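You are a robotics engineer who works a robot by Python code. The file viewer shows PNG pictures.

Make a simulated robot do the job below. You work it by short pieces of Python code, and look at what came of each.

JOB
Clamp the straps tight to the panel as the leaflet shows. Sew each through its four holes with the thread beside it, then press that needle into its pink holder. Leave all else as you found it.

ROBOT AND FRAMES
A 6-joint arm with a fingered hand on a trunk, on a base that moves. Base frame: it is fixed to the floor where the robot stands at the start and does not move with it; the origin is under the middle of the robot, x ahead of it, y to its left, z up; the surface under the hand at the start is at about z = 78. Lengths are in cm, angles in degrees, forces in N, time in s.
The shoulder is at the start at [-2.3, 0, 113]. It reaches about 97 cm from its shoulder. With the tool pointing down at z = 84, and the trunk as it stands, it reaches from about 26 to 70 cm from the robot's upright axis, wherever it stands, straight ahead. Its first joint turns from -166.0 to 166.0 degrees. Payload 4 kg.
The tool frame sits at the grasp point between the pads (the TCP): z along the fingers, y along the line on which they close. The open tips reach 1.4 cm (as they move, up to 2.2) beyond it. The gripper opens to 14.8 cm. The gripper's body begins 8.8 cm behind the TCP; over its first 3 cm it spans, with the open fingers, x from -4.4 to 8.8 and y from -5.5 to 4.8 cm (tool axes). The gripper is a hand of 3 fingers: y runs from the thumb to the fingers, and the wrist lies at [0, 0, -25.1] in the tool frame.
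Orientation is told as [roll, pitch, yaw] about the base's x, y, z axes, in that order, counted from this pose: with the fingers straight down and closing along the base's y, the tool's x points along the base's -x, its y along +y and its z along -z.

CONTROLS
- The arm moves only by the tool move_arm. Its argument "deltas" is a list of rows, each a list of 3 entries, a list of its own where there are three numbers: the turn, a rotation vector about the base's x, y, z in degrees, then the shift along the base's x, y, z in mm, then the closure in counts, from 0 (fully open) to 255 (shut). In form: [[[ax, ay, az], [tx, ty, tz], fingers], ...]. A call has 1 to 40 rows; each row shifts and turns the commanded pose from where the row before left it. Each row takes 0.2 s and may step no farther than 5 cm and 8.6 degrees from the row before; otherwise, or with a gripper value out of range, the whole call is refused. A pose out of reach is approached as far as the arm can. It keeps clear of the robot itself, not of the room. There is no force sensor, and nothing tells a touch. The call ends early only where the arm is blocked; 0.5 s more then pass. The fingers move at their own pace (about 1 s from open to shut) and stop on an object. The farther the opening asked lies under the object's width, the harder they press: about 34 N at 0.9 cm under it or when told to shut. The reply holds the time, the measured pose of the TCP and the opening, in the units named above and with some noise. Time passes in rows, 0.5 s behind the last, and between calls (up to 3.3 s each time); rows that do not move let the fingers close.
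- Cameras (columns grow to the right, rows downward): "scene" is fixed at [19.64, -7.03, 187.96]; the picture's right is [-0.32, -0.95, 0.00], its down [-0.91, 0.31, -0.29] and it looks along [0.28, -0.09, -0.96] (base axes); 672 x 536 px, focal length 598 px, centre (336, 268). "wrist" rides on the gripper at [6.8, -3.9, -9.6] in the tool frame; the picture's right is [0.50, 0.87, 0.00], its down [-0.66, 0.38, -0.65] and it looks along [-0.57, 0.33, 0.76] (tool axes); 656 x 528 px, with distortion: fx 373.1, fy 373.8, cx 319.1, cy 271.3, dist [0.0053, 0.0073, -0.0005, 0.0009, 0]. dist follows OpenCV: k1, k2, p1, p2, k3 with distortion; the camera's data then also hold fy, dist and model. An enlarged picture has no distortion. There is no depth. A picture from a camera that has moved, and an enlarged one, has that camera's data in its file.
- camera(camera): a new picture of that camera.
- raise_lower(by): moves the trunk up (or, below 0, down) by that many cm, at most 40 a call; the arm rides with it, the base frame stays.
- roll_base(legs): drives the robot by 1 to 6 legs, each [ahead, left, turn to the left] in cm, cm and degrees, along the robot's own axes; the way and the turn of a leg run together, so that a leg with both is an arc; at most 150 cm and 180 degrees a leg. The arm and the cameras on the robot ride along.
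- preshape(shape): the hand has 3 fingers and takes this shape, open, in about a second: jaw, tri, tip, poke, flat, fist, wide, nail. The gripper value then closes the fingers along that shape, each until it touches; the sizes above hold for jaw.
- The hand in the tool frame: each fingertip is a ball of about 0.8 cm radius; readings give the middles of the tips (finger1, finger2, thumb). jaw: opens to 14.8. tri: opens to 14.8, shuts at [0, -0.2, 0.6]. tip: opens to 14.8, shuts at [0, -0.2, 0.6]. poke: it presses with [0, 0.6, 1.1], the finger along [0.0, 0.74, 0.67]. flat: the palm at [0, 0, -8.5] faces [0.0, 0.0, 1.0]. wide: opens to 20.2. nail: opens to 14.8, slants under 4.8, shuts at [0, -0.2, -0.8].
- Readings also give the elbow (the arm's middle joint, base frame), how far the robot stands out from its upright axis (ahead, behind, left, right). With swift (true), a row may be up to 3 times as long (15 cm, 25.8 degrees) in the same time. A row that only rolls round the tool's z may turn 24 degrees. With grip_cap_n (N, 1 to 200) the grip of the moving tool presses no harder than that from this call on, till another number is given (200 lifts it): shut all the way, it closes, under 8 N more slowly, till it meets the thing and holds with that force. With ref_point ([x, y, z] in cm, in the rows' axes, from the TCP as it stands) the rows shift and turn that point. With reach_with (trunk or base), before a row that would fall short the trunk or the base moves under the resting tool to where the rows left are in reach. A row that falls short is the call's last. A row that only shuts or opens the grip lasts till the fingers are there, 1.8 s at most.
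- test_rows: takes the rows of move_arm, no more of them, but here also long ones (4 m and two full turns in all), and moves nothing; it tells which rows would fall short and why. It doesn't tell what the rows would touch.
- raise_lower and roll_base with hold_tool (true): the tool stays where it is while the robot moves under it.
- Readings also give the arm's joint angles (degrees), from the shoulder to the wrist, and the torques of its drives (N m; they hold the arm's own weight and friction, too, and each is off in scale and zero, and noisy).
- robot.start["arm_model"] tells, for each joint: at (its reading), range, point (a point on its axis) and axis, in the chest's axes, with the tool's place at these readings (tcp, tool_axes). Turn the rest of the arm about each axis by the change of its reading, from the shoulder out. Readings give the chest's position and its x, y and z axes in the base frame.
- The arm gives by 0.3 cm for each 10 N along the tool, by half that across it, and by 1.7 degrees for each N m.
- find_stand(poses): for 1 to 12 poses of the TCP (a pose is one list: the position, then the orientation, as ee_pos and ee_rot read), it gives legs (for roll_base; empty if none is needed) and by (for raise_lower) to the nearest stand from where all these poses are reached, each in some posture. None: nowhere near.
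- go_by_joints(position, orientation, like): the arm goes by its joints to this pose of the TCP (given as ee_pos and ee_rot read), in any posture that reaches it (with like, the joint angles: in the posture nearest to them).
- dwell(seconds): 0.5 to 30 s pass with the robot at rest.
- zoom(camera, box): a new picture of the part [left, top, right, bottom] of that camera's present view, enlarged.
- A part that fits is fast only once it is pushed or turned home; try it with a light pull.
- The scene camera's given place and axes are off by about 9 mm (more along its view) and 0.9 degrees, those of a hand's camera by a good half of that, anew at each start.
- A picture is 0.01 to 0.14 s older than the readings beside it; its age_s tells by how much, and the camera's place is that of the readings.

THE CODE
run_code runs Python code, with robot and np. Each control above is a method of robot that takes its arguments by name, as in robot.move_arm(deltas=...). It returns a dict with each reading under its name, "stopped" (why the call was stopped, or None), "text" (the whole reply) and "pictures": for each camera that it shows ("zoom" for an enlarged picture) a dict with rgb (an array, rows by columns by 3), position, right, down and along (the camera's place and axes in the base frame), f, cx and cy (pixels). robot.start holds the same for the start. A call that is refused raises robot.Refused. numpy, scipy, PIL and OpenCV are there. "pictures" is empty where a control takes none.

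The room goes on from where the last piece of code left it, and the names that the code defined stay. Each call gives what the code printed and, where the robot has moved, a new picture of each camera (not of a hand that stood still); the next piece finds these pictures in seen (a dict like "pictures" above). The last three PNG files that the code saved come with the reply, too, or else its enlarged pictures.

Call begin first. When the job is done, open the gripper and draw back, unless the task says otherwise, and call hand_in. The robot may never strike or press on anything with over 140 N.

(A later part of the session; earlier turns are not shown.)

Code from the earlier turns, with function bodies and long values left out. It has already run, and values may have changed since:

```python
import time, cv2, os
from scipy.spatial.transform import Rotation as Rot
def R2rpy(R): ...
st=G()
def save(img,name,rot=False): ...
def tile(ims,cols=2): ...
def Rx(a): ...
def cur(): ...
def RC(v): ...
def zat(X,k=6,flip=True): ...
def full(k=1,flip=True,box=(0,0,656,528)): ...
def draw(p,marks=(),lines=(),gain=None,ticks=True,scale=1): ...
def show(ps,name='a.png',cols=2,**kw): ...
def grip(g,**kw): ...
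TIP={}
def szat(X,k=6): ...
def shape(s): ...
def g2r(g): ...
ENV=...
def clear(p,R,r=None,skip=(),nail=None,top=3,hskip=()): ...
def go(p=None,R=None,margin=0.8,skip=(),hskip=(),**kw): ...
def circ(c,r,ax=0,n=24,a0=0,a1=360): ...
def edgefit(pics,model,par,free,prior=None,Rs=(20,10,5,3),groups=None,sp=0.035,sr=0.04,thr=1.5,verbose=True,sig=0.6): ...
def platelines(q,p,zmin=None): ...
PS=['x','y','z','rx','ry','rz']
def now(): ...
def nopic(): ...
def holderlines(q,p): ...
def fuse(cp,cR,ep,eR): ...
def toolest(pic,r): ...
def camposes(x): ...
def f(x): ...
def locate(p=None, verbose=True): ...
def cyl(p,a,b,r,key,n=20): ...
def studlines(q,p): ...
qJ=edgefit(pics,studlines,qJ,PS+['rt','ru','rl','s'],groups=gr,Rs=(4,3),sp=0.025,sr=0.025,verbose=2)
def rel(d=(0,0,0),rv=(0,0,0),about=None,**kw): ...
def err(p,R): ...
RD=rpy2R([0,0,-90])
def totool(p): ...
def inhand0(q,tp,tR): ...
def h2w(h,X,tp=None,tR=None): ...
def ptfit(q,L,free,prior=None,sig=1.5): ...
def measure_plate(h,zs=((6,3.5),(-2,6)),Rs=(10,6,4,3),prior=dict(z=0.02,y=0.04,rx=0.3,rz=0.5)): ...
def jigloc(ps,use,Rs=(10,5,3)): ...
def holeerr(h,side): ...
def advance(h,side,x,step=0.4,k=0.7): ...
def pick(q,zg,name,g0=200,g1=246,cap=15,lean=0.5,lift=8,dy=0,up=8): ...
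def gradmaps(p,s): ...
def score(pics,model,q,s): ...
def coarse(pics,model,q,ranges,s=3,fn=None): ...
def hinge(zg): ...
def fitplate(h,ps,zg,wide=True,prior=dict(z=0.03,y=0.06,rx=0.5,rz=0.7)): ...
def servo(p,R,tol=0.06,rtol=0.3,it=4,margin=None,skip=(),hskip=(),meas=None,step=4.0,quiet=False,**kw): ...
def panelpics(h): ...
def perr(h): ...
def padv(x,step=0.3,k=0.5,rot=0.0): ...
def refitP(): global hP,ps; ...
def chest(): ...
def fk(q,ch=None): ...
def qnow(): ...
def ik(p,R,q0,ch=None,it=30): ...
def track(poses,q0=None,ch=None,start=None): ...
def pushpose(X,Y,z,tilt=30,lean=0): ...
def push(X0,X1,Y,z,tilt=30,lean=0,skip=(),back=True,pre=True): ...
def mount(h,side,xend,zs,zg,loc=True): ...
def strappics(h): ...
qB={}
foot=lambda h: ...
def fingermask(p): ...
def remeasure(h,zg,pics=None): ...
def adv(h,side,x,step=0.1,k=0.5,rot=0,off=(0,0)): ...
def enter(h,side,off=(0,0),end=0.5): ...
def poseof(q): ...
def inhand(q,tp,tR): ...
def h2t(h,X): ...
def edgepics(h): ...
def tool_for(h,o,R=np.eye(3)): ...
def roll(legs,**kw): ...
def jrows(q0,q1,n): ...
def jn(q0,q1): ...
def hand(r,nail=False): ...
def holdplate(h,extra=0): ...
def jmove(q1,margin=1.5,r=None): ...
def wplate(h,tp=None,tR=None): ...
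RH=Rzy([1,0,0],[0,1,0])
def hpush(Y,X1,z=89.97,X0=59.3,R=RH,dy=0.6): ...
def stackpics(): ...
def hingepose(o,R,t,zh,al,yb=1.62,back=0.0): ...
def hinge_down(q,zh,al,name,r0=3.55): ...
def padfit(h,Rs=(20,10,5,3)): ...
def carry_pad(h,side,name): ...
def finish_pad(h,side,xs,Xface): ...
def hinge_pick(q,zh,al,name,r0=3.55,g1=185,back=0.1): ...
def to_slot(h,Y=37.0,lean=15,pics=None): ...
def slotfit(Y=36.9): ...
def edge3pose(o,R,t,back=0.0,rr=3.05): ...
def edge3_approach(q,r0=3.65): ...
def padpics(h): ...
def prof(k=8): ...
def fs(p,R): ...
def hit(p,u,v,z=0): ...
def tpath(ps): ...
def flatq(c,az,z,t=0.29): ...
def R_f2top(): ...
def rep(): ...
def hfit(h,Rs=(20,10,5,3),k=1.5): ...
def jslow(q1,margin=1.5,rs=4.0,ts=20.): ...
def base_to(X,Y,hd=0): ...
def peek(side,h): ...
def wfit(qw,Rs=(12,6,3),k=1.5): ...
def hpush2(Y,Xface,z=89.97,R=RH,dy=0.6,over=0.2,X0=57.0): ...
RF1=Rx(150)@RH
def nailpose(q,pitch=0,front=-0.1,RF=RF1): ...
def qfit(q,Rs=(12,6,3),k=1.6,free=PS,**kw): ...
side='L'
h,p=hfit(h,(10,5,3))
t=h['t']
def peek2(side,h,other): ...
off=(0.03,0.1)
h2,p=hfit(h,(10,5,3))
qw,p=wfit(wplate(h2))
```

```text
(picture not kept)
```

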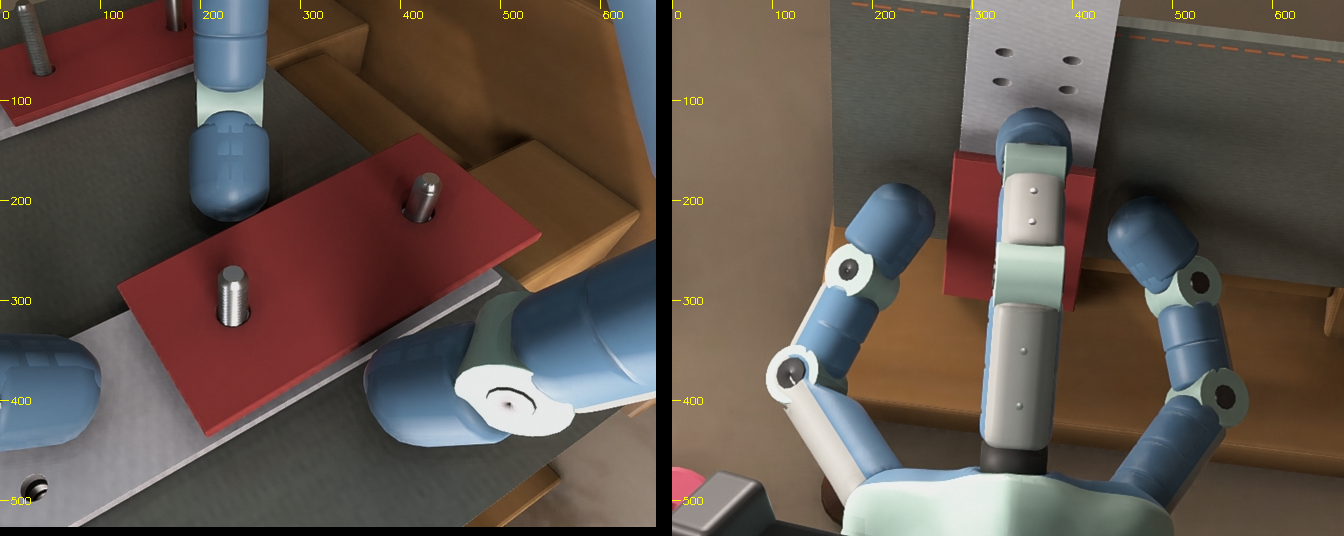

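```python
nopic()
rel([-0.15,0.3,0],step=0.2); now(); rel([-0.9,0,0],step=0.25); now(); qw,p=wfit(qw)
assert poseof(qw)[0][0]>61.9
rel([-4.0,0,0],step=1); shape('jaw'); grip(244)
RPUSH=Rx(120)@RH; print(RPUSH)
go([56.5,3,93],Rx(60)@RH,quiet=True); hpush2(TIP['LU'][1],63.22)
ENV['RL']=(np.array([63.2,0.6,85.6]),np.array([63.55,4.7,94.3]))
show([szat(TIP['LU']+[2,0,1],6),szat(TIP['RU']+[2,0,1],6)])
```

```text
x=62.299(0.036) y=2.847(0.016) z=92.473(0.008) rx=0.132(0.111) ry=1.236(0.318) rz=-10.950(0.502) | n [201] med [0.7]
U [1.22 0.2  0.01] L [0.87 0.25 0.02] tips [[-1.41, -0.4, 3.59], [0.04, -3.39, -2.12], [-1.49, 3.0, -2.12]]
[[ 0.     0.     1.   ]
 [ 0.866 -0.5    0.   ]
 [ 0.5    0.866  0.   ]]
[61.12  3.16 90.01] [61.12  2.85 90.13] [-0.3 -1.5 -0.  -1.2 -0.1  0.1 -0.1]
[61.3   3.14 90.02] lag 0.02 [-0.5 -1.  -0.4 -1.3 -0.   0.  -0. ] [0.6  0.61 0.63]
[61.44  3.21 90.2 ] lag 0.08 [-0.1 -0.8  0.3 -1.1 -0.  -0.  -0. ] [0.6  0.61 0.63]
[61.74  3.14 90.05] lag -0.02 [-0.6 -1.3  0.4 -1.3 -0.1 -0.  -0. ] [0.6  0.61 0.63]
[61.78  3.16 90.07] lag 0.14 [-0.8 -1.7  0.  -2.2 -0.2  0.1  0. ] [0.62 0.61 0.63]
[61.81  3.12 90.08] lag 0.31 [-1.2 -2.6  0.  -2.8 -0.3  0.2 -0. ] [0.58 0.68 0.56]
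at 1801 s; pictures: scene, wrist, z.png, a.png
```

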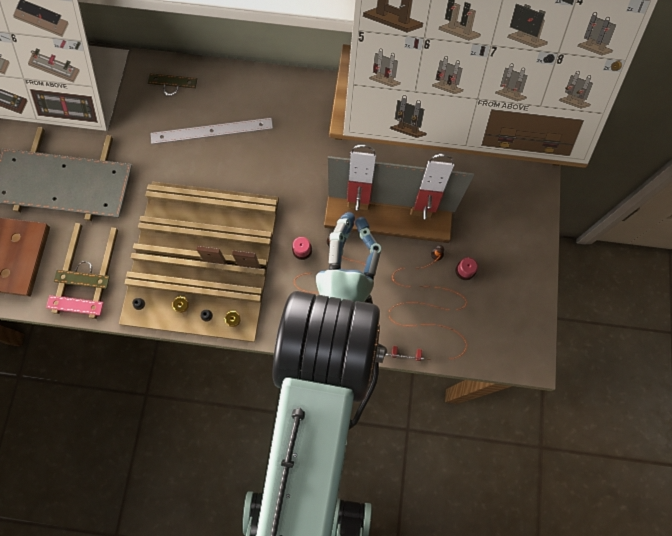

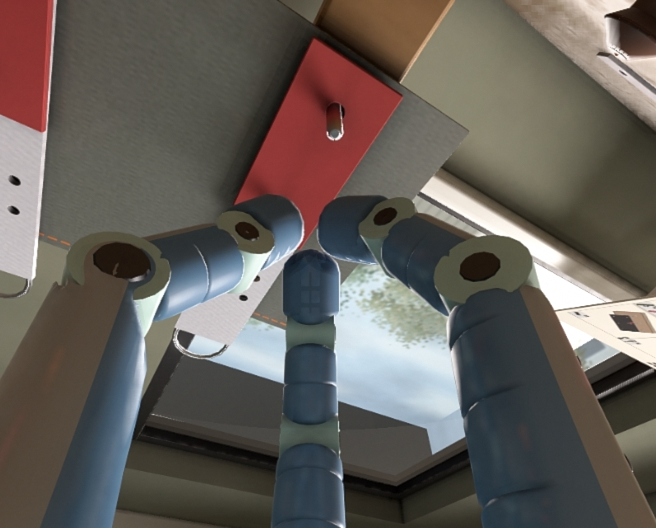

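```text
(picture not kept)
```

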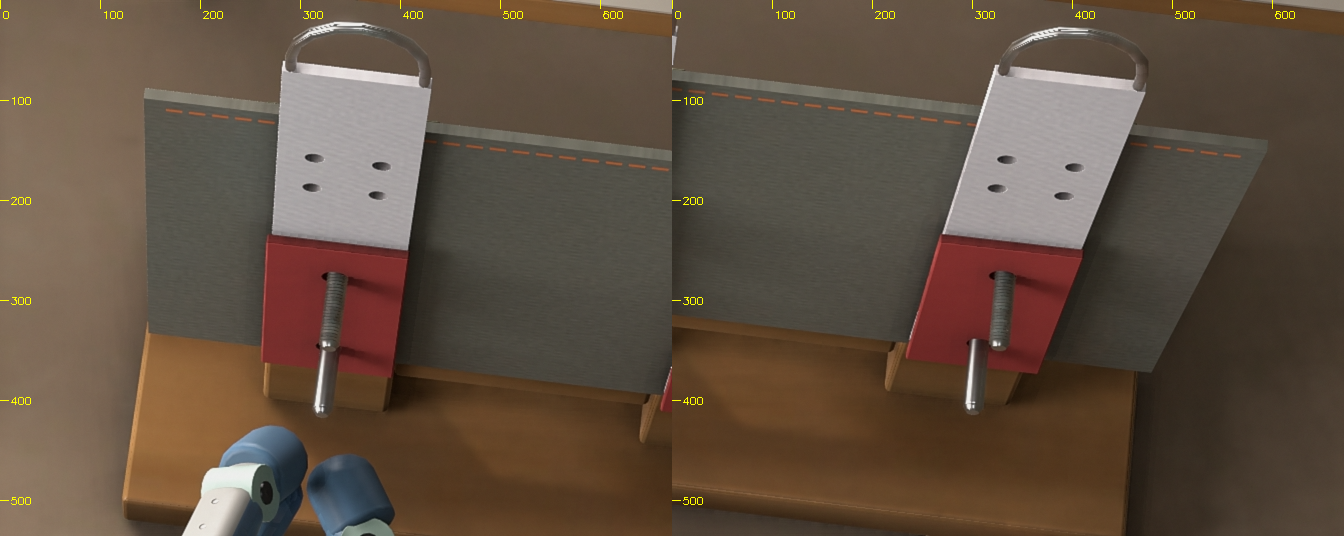

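```python
nopic()
def to_down(j7=0):
    p0,R0_=cur(); go([min(p0[0],54),p0[1],max(p0[2],101)],quiet=True,margin=0.4); now(); q=qnow()
    jmove(np.array([0,32,134,0,-80,q[5]])); jmove(np.array([0,5,119,0,30,(q[5]+j7)/2])); jmove(np.array([0,8,119,0,45,j7])); now()
def to_level(j7=-90,slow=False):
    f=jslow if slow else jmove
    p0,R0_=cur(); go([min(p0[0],50),p0[1],max(p0[2],101)],quiet=True,margin=0.3,step=2 if slow else 4); now(); q=qnow()
    f(np.array([0,5,119,0,32,(q[5]+j7)/2])); f(np.array([0,32,135,0,-80,j7])); now()
to_down(0)
def slide_brown(q,Y1,name):
    o,R=poseof(q); gp=o+R@[q['t']/2,0,0.3]; PG=gp-RD@[0,-0.25,0.58]
    grip(205); print(clear(PG,RD,g2r(205),skip=(name,)))
    go(PG+[0,0,12],RD,quiet=True); servo(PG+[0,0,3.5],RD,tol=0.15,rtol=0.5,it=2,margin=0.2)
    return PG
PG=slide_brown(qB[0],36.3,'B0'); show([full(1)],)
```

```text
t 1807.2 W [ 54.56   7.31 103.85] [ 11.2 -86.7  -9.3] w 0.65 J [0, 32, 134, 0, -80, -89]
t 1810.3 W [ 43.02   6.77 105.22] [ 13.6 -12.6 -45. ] w 0.65 J [0, 5, 119, 1, 31, -45]
t 1812.3 W [ 36.25   6.54 101.36] [  0.7  -0.2 -87.9] w 0.65 J [0, 8, 119, 0, 44, 0]
[(1.75, 'B1', 'f22'), (4.43, 'rails', 'f1tip'), (6.23, 'rack', 'f1tip')]
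servo 2 at [51.4  27.49 89.88] err [0.   0.1  0.04] [ 0.04 -0.18  0.19] w 2.82
at 1820 s; pictures: scene, wrist, z.png, a.png
```

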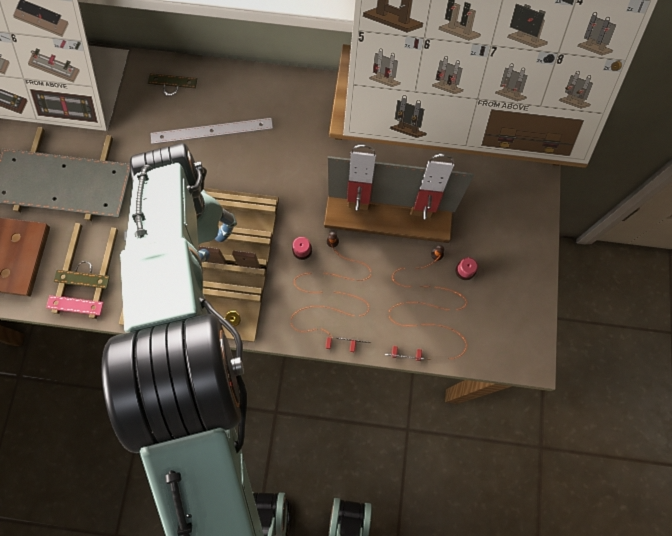

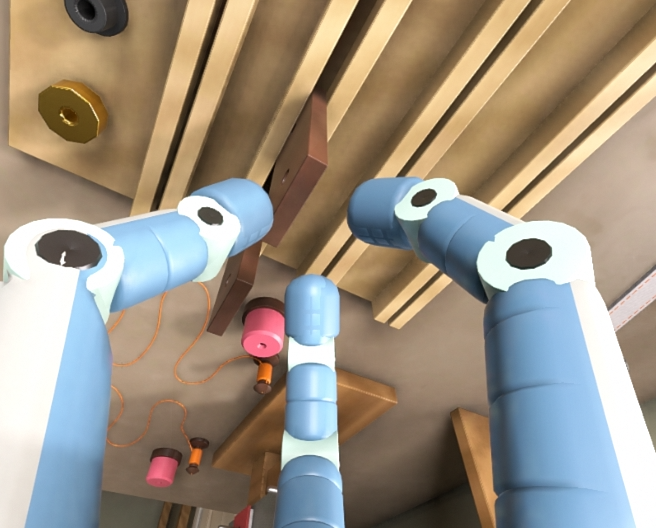

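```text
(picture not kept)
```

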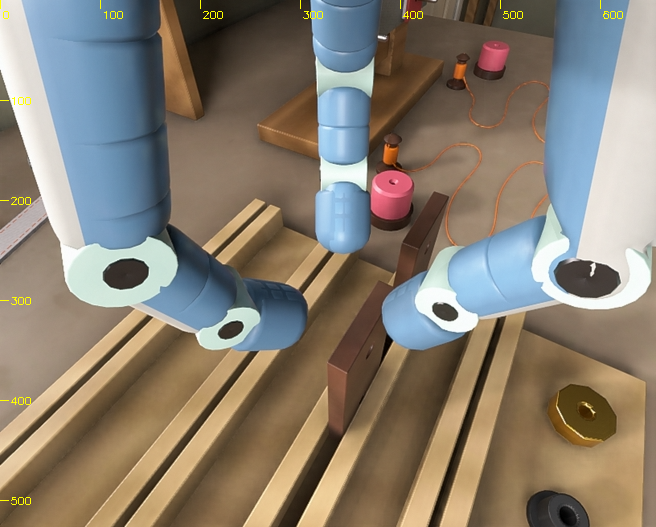

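```python
nopic()
print(qB)
qB=[dict(id='B%d'%k,x=50.15,y=Y,z=85.57,rx=0,ry=0,rz=0,w=4.0,top=1.8,bot=-6.8,t=0.78,rs=0.365,zlo=-4) for k,Y in enumerate((27.59,21.27))]
def shift_brown(q,Y1,name):
    o,R=poseof(q); gp=o+R@[q['t']/2,0,0.3]; PG=gp-RD@[0,-0.25,0.58]
    servo(PG+[0,0,3.3],RD,tol=0.1,rtol=0.5,it=3,margin=0.2); p=zat(o+[0,0,0],2.5); save(draw(p,lines=platelines(dict(q,id='b%f'%time.time()),p)),'b.png')
    servo(PG,RD,step=1,tol=0.1,rtol=0.5,it=2)
    grip(250,grip_cap_n=8); robot.dwell(seconds=0.5); now(); print(st.last['grip_width'],st.tips.tolist())
    rel([0,0,0.5],step=0.3); now()
    return PG
PG=shift_brown(qB[0],36.3,'B0'); show([full(1)],)
```

```text
{0: {'id': 'B0', 'x': np.float64(50.74341194567807), 'y': np.float64(27.59), 'z': 85.57, 'rx': 0, 'ry': 5, 'rz': 0, 'w': 4.0, 'top': 1.8, 'bot': -6.8, 't': 0.78, 'rs': 0.365, 'zlo': -4, '_D': array([[-0.009,  0.035,  0.011, -0.005,  0.006, -0.011],
       [ 0.057, -0.046,  0.008, -0.018, -0.031, -0.018],
       [-0.048,  0.011, -0.019,  0.013,  0.024,  0.04 ]])}, 1: {'id': 'B1', 'x': np.float64(50.74341194567807), 'y': np.float64(21.27), 'z': 85.57, 'rx': 0, 'ry': 5, 'rz': 0, 'w': 4.0, 'top': 1.8, 'bot': -6.8, 't': 0.78, 'rs': 0.365, 'zlo': -4, '_D': array([[ 0.047,  0.006, -0.02 , -0.007,  0.007,  0.046],
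       [-0.07 , -0.026,  0.073,  0.006, -0.025, -0.046],
       [ 0.023,  0.02 , -0.053, -0.012,  0.009,  0.003]])}}
servo 3 at [50.74 27.58 89.75] err [ 0.05  0.01 -0.  ] [ 0.04  0.09 -0.09] w 2.82
servo 1 at [50.77 27.57 86.45] err [ 0.02  0.02 -0.  ] [ 0.04  0.07 -0.13] w 2.82
0.65 [[0.72, 0.55, 0.38], [-0.74, 0.59, 0.4], [0.03, -1.16, 0.64]]
at 1835 s; pictures: scene, wrist, z.png, b.png, a.png
```

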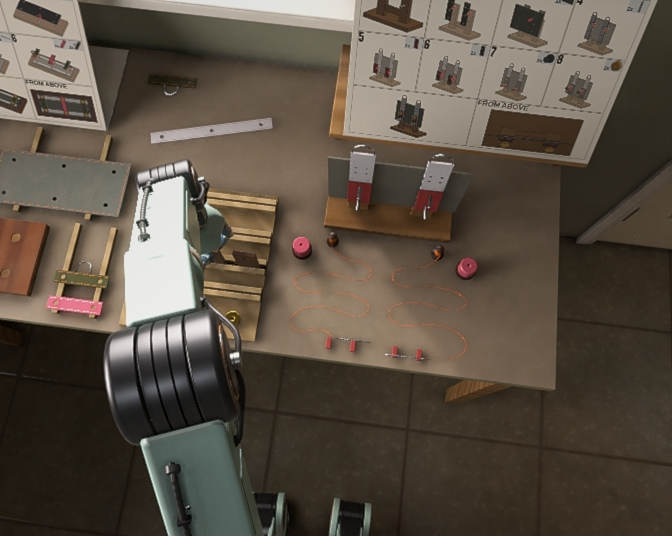

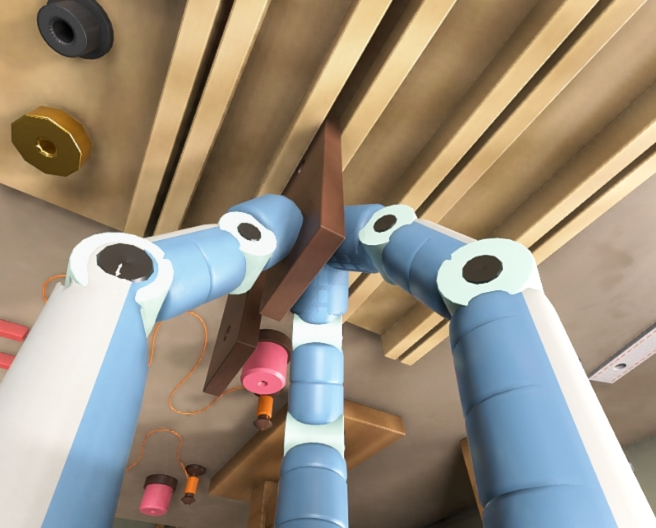

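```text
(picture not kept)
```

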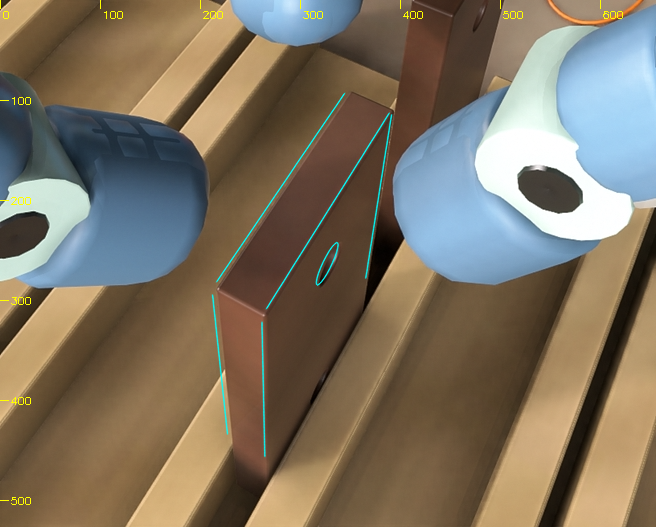

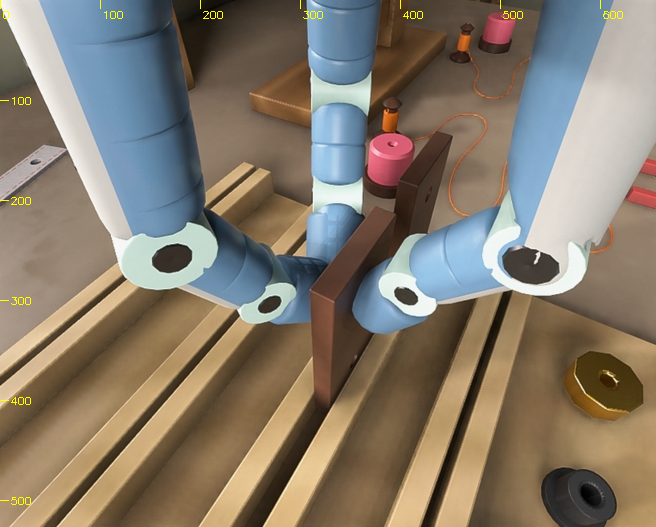

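```python
nopic()
def finish_shift(dY):
    rel([0,dY/2,0],step=0.7); now(); print(st.tp); rel([50.78-st.tp[0],dY/2,0],step=0.7); now(); print(st.tp)
    rel([0,0,-0.55],step=0.2); now(); grip(200,grip_cap_n=12); robot.dwell(seconds=0.5); now(); print(st.tips.tolist())
    rel([0,0,3.3],step=1); now(); q=dict(qB[0],id='b%f'%time.time(),y=st.tp[1]); p=fingermask(zat(poseof(q)[0],2.5))
    q=edgefit([p],platelines,q,['x','y','z','ry','t'],Rs=(20,10,5,3),prior=dict(z=0.05)); save(draw(p,lines=platelines(q,p)),'b.png'); rel([0,0,10],step=3); return q
qBn=finish_shift(8.7); ENV['B0']=(np.array([50.1,qBn['y']-2,79]),np.array([51,qBn['y']+2,87.4]))
```

```text
[50.748 31.908 86.871]
[50.784 36.276 86.876]
[[2.05, 1.18, 0.41], [-2.0, 1.22, 0.64], [-0.02, -2.36, 0.6]]
x=50.181(0.007) y=36.258(0.014) z=85.662(0.032) ry=0.136(0.076) t=0.726(0.005) | n [194] med [0.3]
at 1852 s; pictures: scene, wrist, z.png, b.png
```

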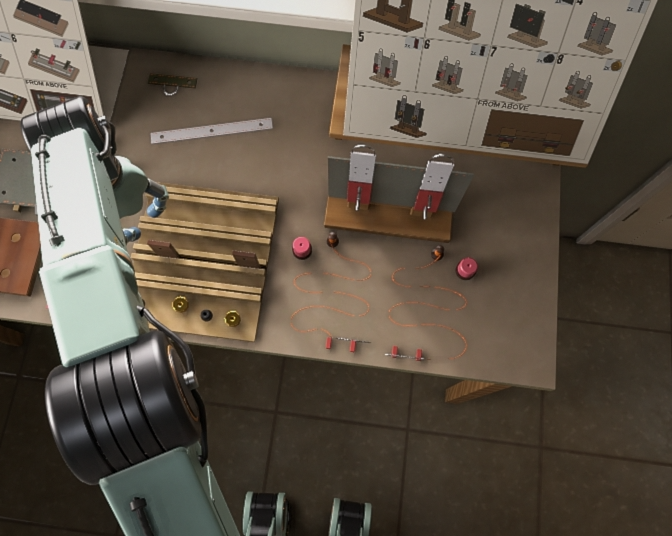

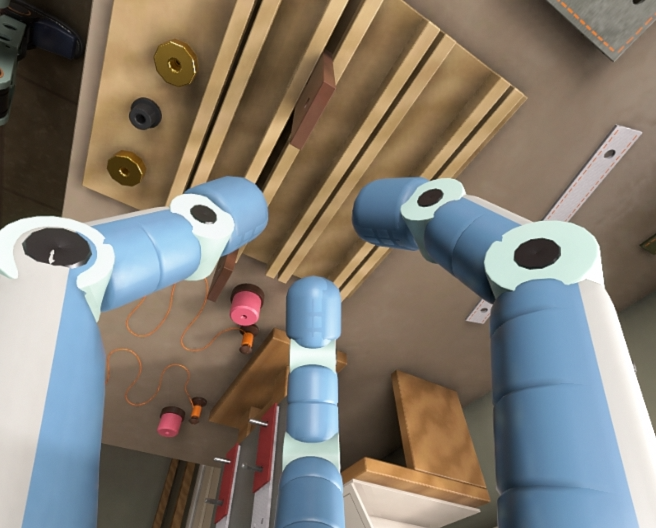

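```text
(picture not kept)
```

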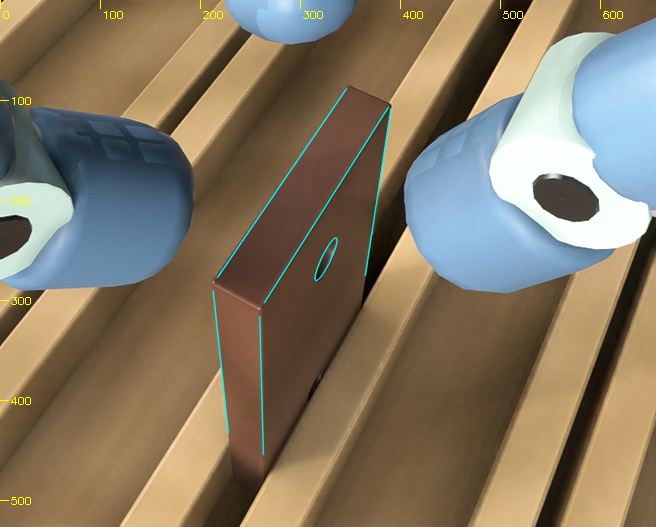

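```python
nopic()
def brown_approach(q,name):
    to_level(0); shape('nail'); grip(154)
    q=dict(q,t=0.72,zlo=-4.3)
    pt,Rt=nailpose(q,pitch=4,front=-0.8); print(clear(pt,Rt,3.7,skip=(name,),top=4),clear(pt-Rt[:,2]*2.5,Rt,3.7,skip=(name,),top=4))
    go([48,28,100],RF1,quiet=True); go(pt+[-3.3,0,7],Rt,quiet=True); go(pt+[-2.8,0,1.5],quiet=True,step=2)
    servo(pt-Rt[:,2]*2.2,Rt,tol=0.1,step=0.7,it=3); q,p=qfit(q,prior=dict(rz=0.3,rx=0.3,z=0.1,x=0.1,ry=1))
    show([draw(p,lines=platelines(q,p)) and p] if False else [szat([44,36,82],5)]); save(draw(p,lines=platelines(q,p)),'b.png'); return q
q=brown_approach(qBn,'B0')
```

```text
t 1859.3 W [ 42.43   7.1  104.71] [  15.9    4.5 -102.9] w 3.26 J [0, 5, 119, 0, 32, 16]
t 1862.2 W [ 54.01   7.25 103.32] [ 85.6   0.4 -88.4] w 3.26 J [0, 32, 135, 0, -80, 0]
[(0.85, 'rails', 'f22'), (1.14, 'N1', 'palm'), (1.26, 'C1', 'palm'), (2.21, 'rack', 'palm')] [(1.03, 'rails', 'f22'), (1.47, 'N1', 'f21'), (1.74, 'C1', 'palm'), (2.39, 'rack', 'palm')]
servo 2 at [48.82 36.2  85.29] err [-0.04  0.06 -0.07] [-0.19 -0.09  0.12] w 5.7
x=50.264(0.025) y=36.261(0.013) z=85.628(0.008) rx=0.047(0.148) ry=-0.083(0.277) rz=0.569(0.242) | n [173] med [0.5]
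tips [[-1.28, 0.05, 3.37], [-1.89, -3.18, -2.19], [-1.69, 3.17, -2.17]]
at 1875 s; pictures: scene, wrist, z.png, a.png, b.png
```

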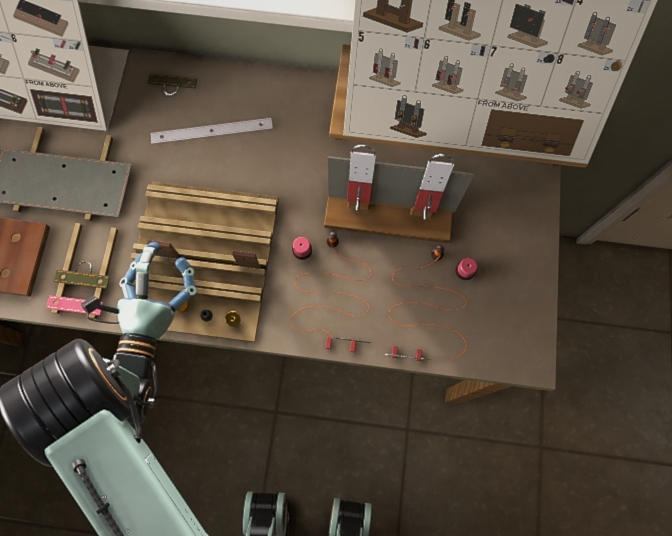

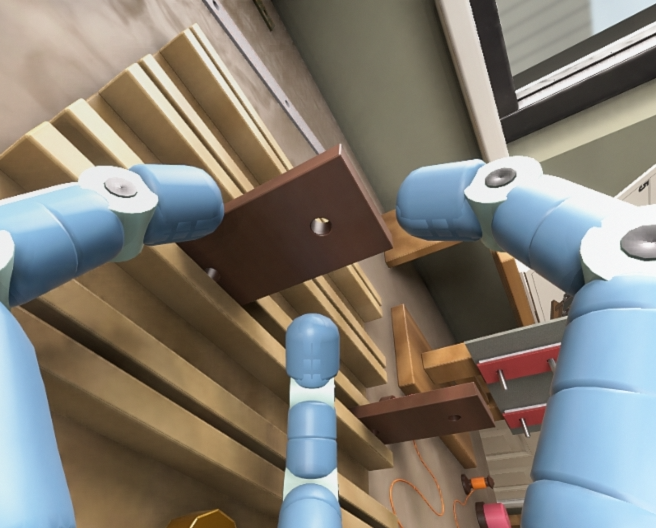

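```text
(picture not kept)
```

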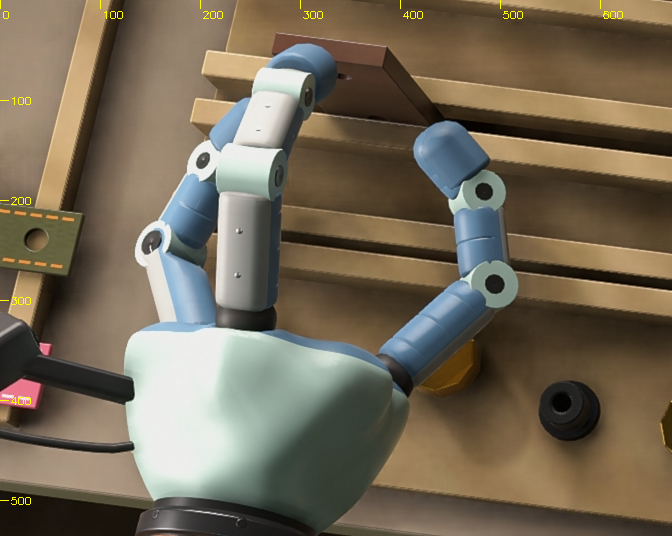

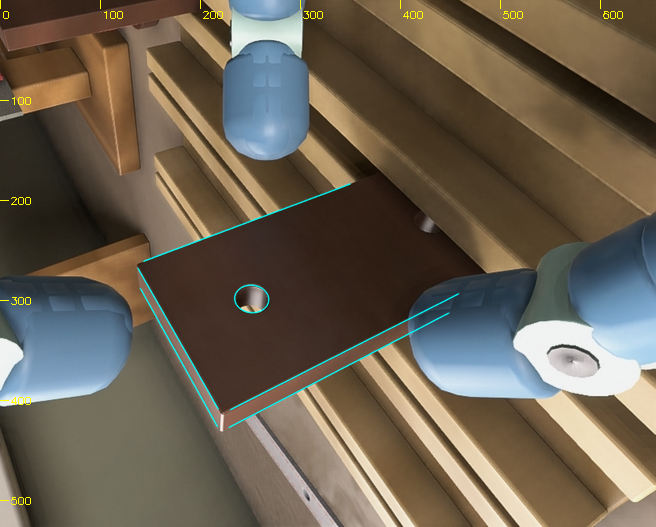

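```python
nopic()
def brown_grip(q):
    q=dict(q,rz=0,rx=0,ry=0); pt,Rt=nailpose(q,pitch=4,front=-0.85)
    servo(pt-Rt[:,2]*1.3,Rt,tol=0.08,step=0.4,it=2); servo(pt,Rt,tol=0.08,step=0.3,it=3); q,p=qfit(q,prior=dict(rz=0.3,rx=0.3,z=0.1,x=0.1,ry=1))
    grip(215,grip_cap_n=6); robot.dwell(seconds=1); now(); q2,p=qfit(q); print(st.tips.tolist(),st.last['grip_width'])
    h=inhand(q2,st.tp,st.tR); h['zlo']=-5.4
    rel([0,0,0.9],step=0.3); now(); h,p=hfit(h,(10,5,3)); robot.dwell(seconds=3); now(); h,p=hfit(h,(5,3)); print(h2w(h,[0,0,-6.8]))
    save(draw(p,lines=platelines(h,p),gain=1.3),'a.png'); return h
h=brown_grip(q)
```

```text
servo 2 at [49.93 36.37 85.12] err [-0.11 -0.11 -0.  ] [-0.13  0.08 -0.01] w 5.7
servo 2 at [51.11 36.22 85.07] err [ 0.01  0.04 -0.04] [-0.13  0.09 -0.03] w 5.7
x=50.241(0.021) y=36.208(0.013) z=85.623(0.007) rx=0.191(0.126) ry=0.127(0.206) rz=0.568(0.221) | n [184] med [0.3]
tips [[0.99, 0.11, 3.15], [0.45, -3.15, -2.39], [0.63, 3.21, -2.4]]
x=49.890(0.026) y=36.266(0.018) z=85.766(0.009) rx=0.396(0.158) ry=-2.109(0.228) rz=2.052(0.276) | n [155] med [0.3]
tips [[0.58, -0.13, 2.41], [0.09, -2.78, -1.9], [0.56, 2.53, -1.99]]
[[2.5, 1.43, -0.99], [-2.59, 1.54, -0.94], [0.06, -3.08, -0.65]] 4.2
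x=-0.015(0.010) y=0.501(0.015) z=1.415(0.024) rx=-0.606(0.125) ry=-0.252(0.163) rz=1.111(0.213) | n [146] med [0.5]
tips in plate [[0.73, -0.35, 2.17], [0.19, -2.62, -1.91], [0.69, 2.41, -1.98]] w 4.5
x=-0.029(0.010) y=0.511(0.018) z=1.425(0.027) rx=-0.749(0.130) ry=-0.310(0.175) rz=0.973(0.234) | n [145] med [0.5]
tips in plate [[0.74, -0.37, 2.17], [0.2, -2.63, -1.92], [0.69, 2.4, -1.98]] w 4.48
[49.959 36.413 79.749]
at 1896 s; pictures: scene, wrist, z.png, a.png
```

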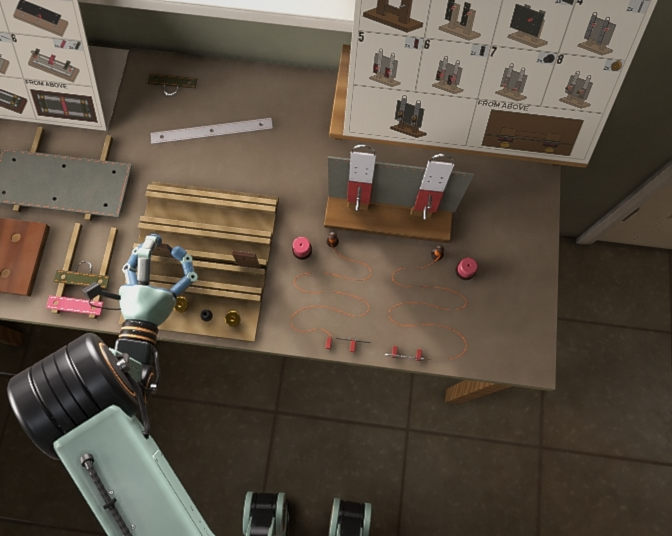

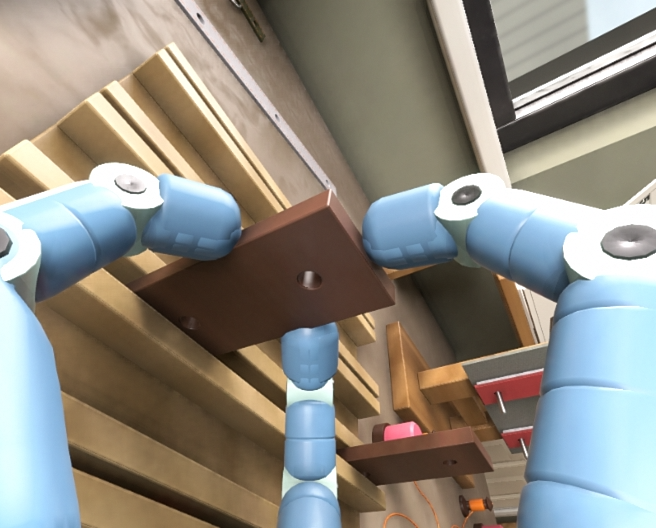

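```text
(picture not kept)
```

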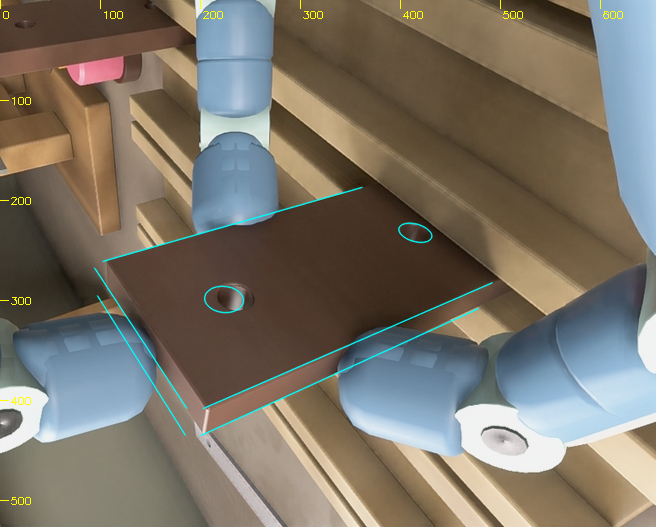

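```python
nopic()
L=[(p,[0,2,1.8],(207,409)),(p,[0.72,2,1.8],(206,433)),(p,[0,-2,1.8],(107,260)),(p,[0,0,0],(235,298)),(p,[0,0,-5],(416,233))]
h=ptfit(h,L,PS); h,p=hfit(h,(5,3)); print(h2w(h,[0,0,-6.8]),R2rpy(poseof(wplate(h))[1]@RD))
s=szat(h2w(h,[0,0,0]),9)
save(tile([draw(p,lines=platelines(h,p),gain=1.3),draw(s)]),'a.png')
```

```text
x=40.806(0.099) y=14.484(0.057) z=99.470(0.028) rx=85.486(0.352) ry=167.135(3.683) rz=93.713(1.470) [-11.   9.  -4.  -4.  17.  -1.  -2.   8.  -1. -13.]
x=40.806(100.000) y=14.484(100.000) z=99.470(100.000) rx=85.486(100.000) ry=167.135(100.000) rz=93.713(100.000) | n [0] med [0]
tips in plate [[-8.63, 35.76, 100.32], [-5.5, 39.25, 99.97], [-10.35, 40.41, 100.79]] w 4.48
[-52.798   7.306 125.686] [-99.578 -76.663 -73.957]
at 1899 s; pictures: z.png, a.png
```

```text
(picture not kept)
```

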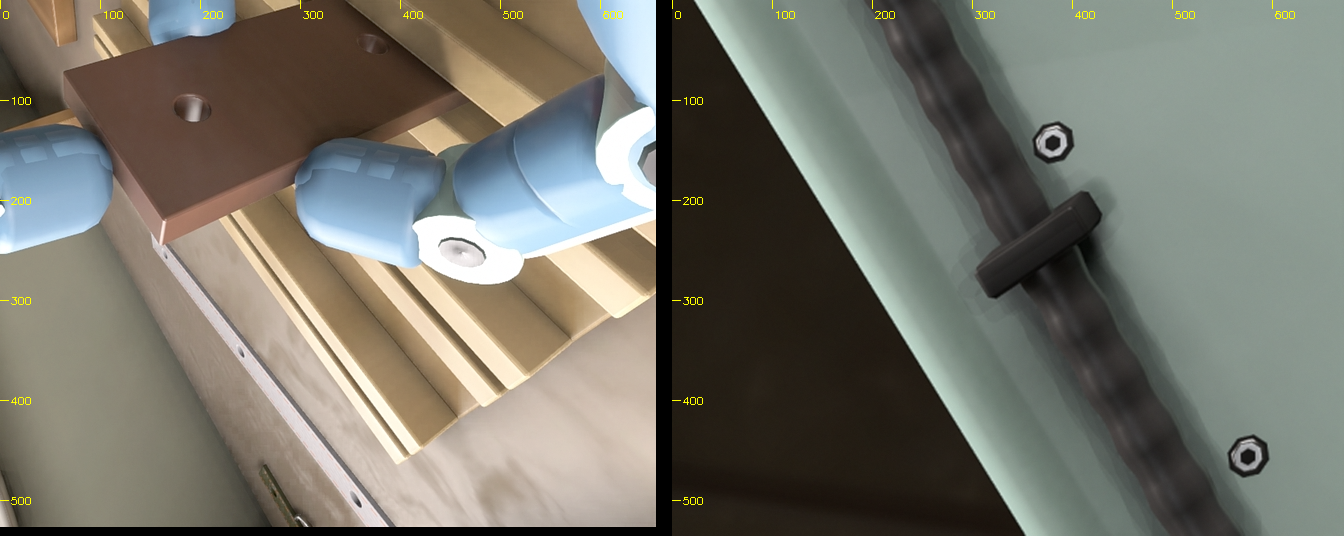

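```python
nopic()
h=inhand(dict(q,x=50.0,z=86.5),st.tp,st.tR); h['zlo']=-5.4
L=[(p,[0,2,1.8],(163,221)),(p,[0.72,2,1.8],(162,244)),(p,[0,-2,1.8],(65,72)),(p,[0,0,0],(192,108)),(p,[0,0,-5],(375,44))]
h=ptfit(h,L,PS); h,p=hfit(h,(5,3)); print(h2w(h,[0,0,-6.8]),Rot.from_matrix(poseof(wplate(h))[1]).as_euler('xyz',degrees=True))
s=szat(h2w(h,[0,0,0]),9)
save(tile([draw(p,lines=platelines(h,p),gain=1.3),draw(s)]),'a.png')
```

```text
x=-0.068(0.032) y=0.090(0.055) z=1.086(0.077) rx=-0.517(0.322) ry=-2.362(0.580) rz=-0.096(1.030) [ 1. -1. -1.  1.  0.  0.  1.  0. -0. -0.]
x=-0.097(0.008) y=0.216(0.013) z=1.240(0.021) rx=-1.586(0.112) ry=-3.366(0.149) rz=0.427(0.226) | n [182] med [0.4]
tips in plate [[0.64, -0.31, 2.46], [0.11, -2.5, -1.67], [0.43, 2.54, -1.62]] w 4.48
[50.239 36.175 79.457] [-1.539 -3.449  0.993]
at 1903 s; pictures: z.png, a.png
```

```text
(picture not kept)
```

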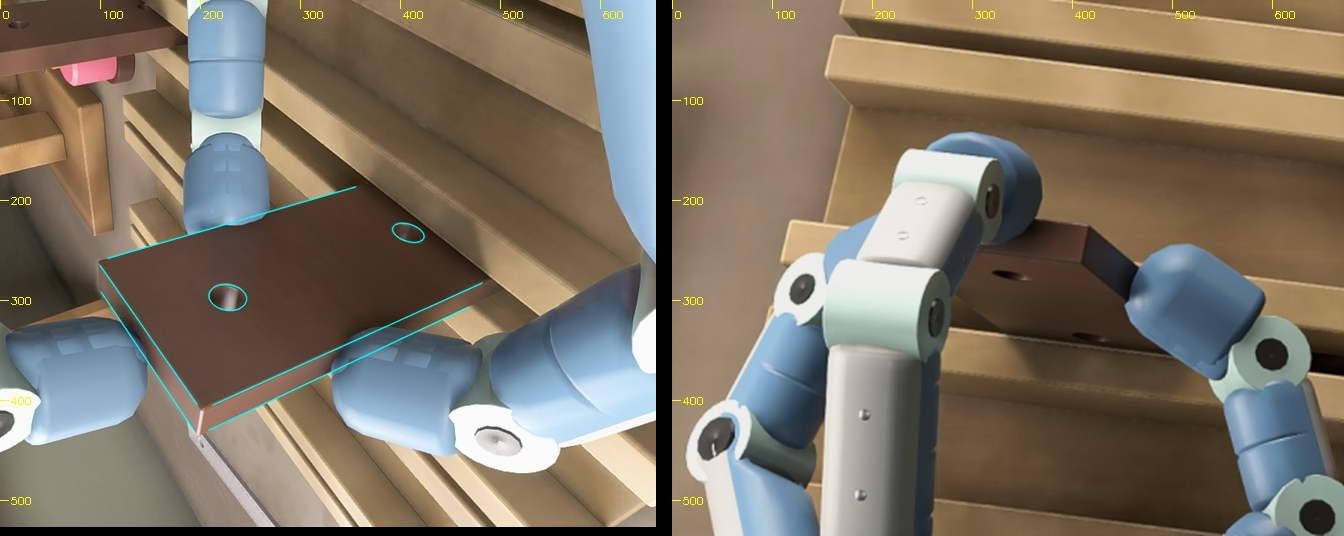

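```python
nopic()
rel([0.1,0,-0.68],step=0.2); now(); grip(154,grip_cap_n=12); robot.dwell(seconds=1); now()
q,p=qfit(dict(q,ry=0,rz=0,rx=0),Rs=(25,12,6,3),prior=dict(z=0.1)); save(draw(p,lines=platelines(q,p),gain=1.3),'b.png')
```

```text
x=50.203(0.024) y=36.352(0.016) z=85.637(0.008) rx=0.505(0.140) ry=0.539(0.230) rz=1.096(0.276) | n [184] med [0.3]
tips [[0.99, -0.16, 3.3], [0.61, -3.48, -2.26], [0.78, 3.0, -2.2]]
at 1911 s; pictures: scene, wrist, z.png, b.png
```

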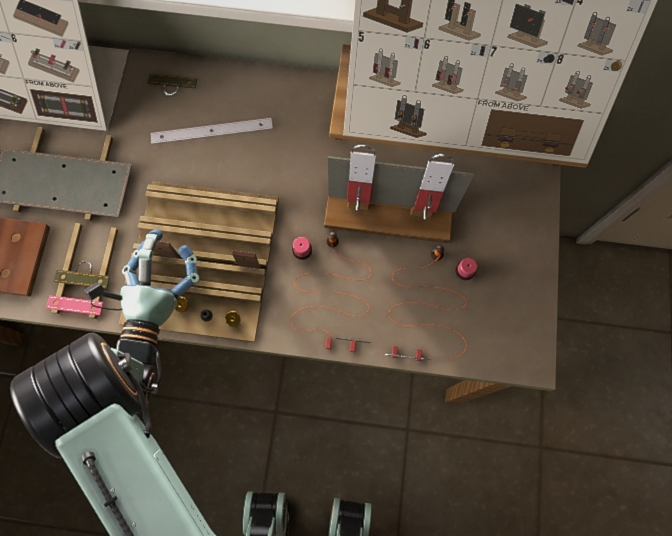

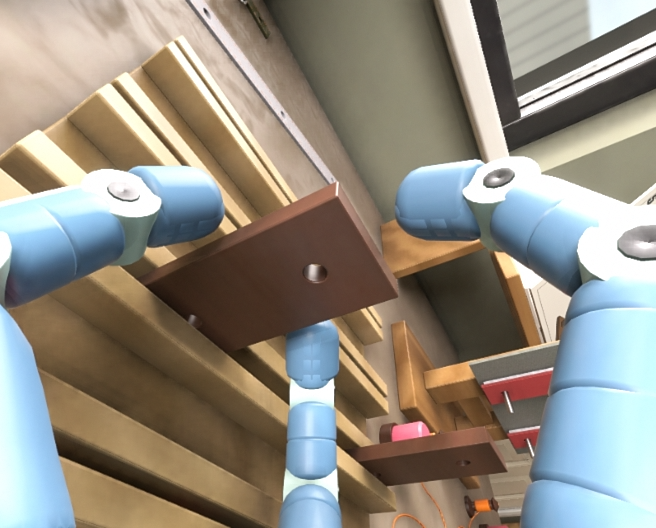

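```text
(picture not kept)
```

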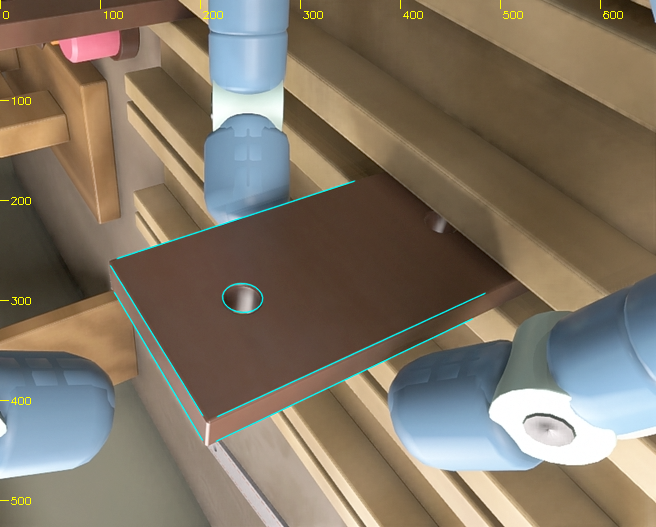

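```python
nopic()
def brown_grip(q,pre=True):
    q=dict(q,rz=0.5,rx=0,ry=0); pt,Rt=nailpose(q,pitch=3,front=-0.38); pt=pt+[0,0,0.05]
    if pre: servo(pt-Rt[:,2]*1.0,Rt,tol=0.08,step=0.4,it=2)
    servo(pt,Rt,tol=0.08,step=0.3,it=3); q,p=qfit(q,prior=dict(rz=0.3,rx=0.3,z=0.1,x=0.1,ry=1))
    grip(215,grip_cap_n=6); robot.dwell(seconds=1); now(); q2,p=qfit(q,Rs=(25,12,6,3)); print(st.tips.tolist(),st.last['grip_width'])
    h=inhand(q2,st.tp,st.tR); h['zlo']=-5.4
    rel([0,0,0.9],step=0.3); now(); h=coarse([fingermask(totool(zat(h2w(h,[0,0,-2.5]),1.5)))],platelines,h,dict(x=np.arange(-.3,.31,.1),y=np.arange(-.4,.41,.1),z=np.arange(-.3,.31,.15)))
    h,p=hfit(h,(10,5,3)); robot.dwell(seconds=3); now(); h,p=hfit(h,(5,3)); print(h2w(h,[0,0,-6.8]))
    save(draw(p,lines=platelines(h,p),gain=1.3),'a.png'); return h
h=brown_grip(q,False)
```

```text
servo 3 at [50.56 36.35 85.15] err [ 0.03  0.   -0.06] [-0.27  0.09  0.  ] w 5.8
x=50.216(0.022) y=36.354(0.013) z=85.695(0.007) rx=0.335(0.126) ry=0.199(0.229) rz=0.610(0.220) | n [184] med [0.4]
tips [[0.28, -0.01, 3.1], [0.02, -3.31, -2.48], [0.08, 3.17, -2.39]]
x=52.221(0.022) y=35.527(0.011) z=85.018(0.012) rx=-0.907(0.165) ry=2.389(0.735) rz=-23.401(0.554) | n [124] med [0.2]
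tips [[-2.57, -0.25, 2.83], [-1.74, -2.54, -1.18], [-3.42, 2.39, -1.46]]
[[2.37, 1.29, -0.73], [-2.32, 1.4, -0.88], [0.02, -3.24, -0.42]] 4.36
x=0.115(0.028) y=-0.663(0.034) z=-1.397(0.054) rx=-0.691(0.173) ry=0.915(0.606) rz=-26.199(0.973) | n [88] med [0.3]
tips in plate [[-1.9, -1.62, 2.58], [0.15, -2.77, -1.05], [-3.64, 0.7, -1.12]] w 4.17
x=0.010(0.028) y=-0.536(0.031) z=-1.294(0.052) rx=-1.483(0.184) ry=-1.105(0.575) rz=-24.313(0.986) | n [87] med [0.2]
tips in plate [[-1.81, -1.67, 2.26], [0.2, -2.74, -0.99], [-3.62, 0.72, -1.06]] w 4.04
[51.646 35.756 78.707]
at 1930 s; pictures: scene, wrist, z.png, a.png
```

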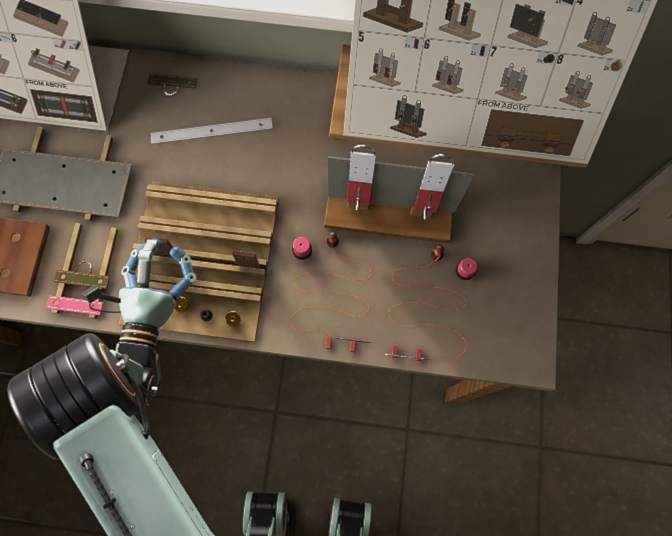

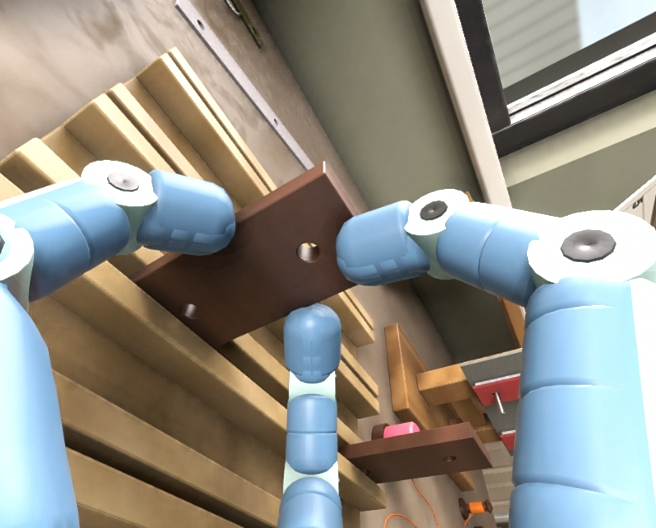

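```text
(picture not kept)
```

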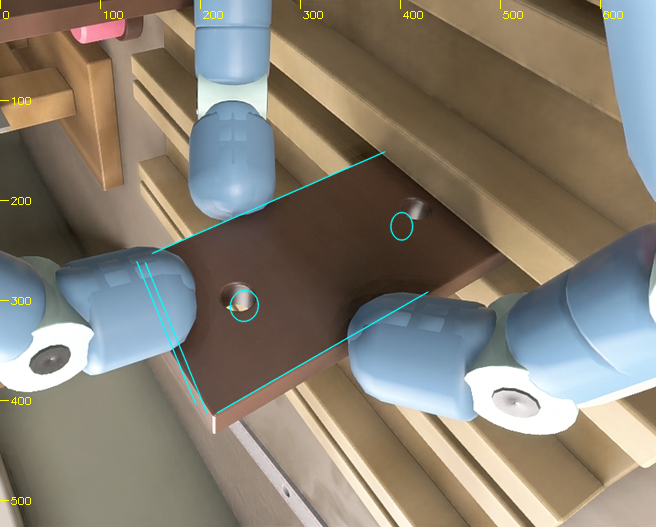

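```python
nopic()
now(); p=fingermask(totool(zat(np.array([50.3,36.35,83.6]),1.5))); h=inhand(dict(q,z=86.2),st.tp,st.tR); h['zlo']=-5.4
save(draw(p,gain=1.3),'b.png'); P_last=p; tips_last=st.tips.copy(); tp_last=(st.tp.copy(),st.tR.copy()); print(st.tips)
rel([0,0,-0.7],step=0.2); now(); grip(154,grip_cap_n=12); robot.dwell(seconds=1); now()
q,p=qfit(dict(q,ry=0,rz=0,rx=0),Rs=(20,12,6,3),prior=dict(z=0.1,rz=1,x=0.2)); save(draw(p,lines=platelines(q,p),gain=1.3),'a.png')
```

```text
[[ 1.57  0.87 -1.15]
 [-2.34  1.29 -0.62]
 [ 0.03 -3.29 -0.58]]
x=50.134(0.029) y=36.569(0.017) z=85.624(0.009) rx=0.508(0.156) ry=0.289(0.251) rz=1.605(0.325) | n [184] med [0.4]
tips [[0.4, -0.15, 3.44], [0.13, -3.48, -2.19], [0.24, 2.92, -2.17]]
at 1940 s; pictures: scene, wrist, z.png, b.png, a.png
```

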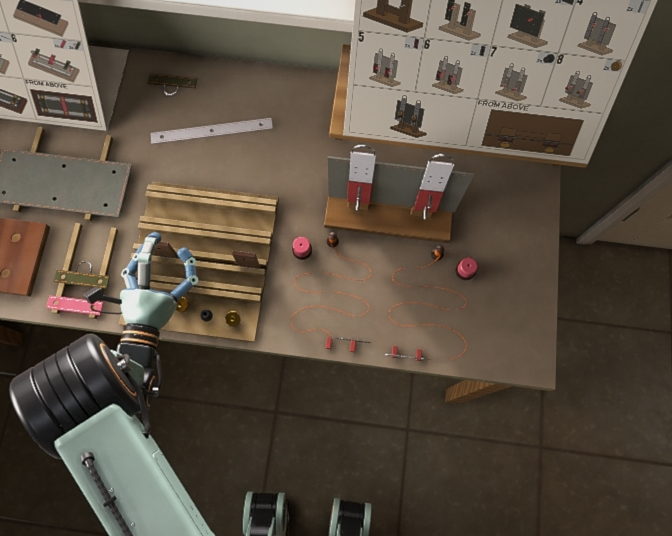

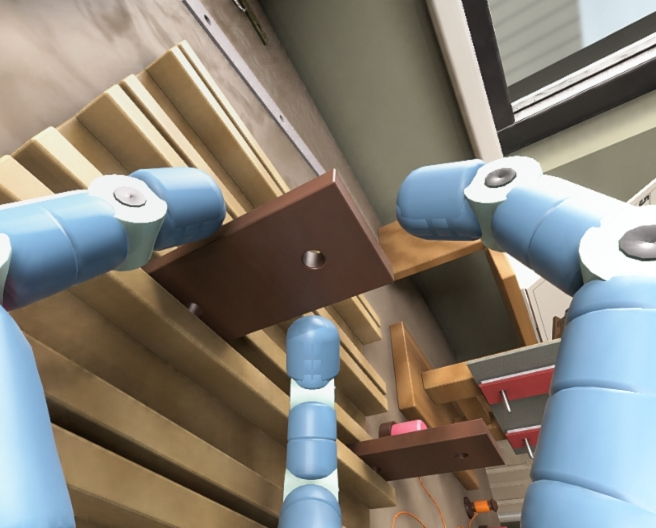

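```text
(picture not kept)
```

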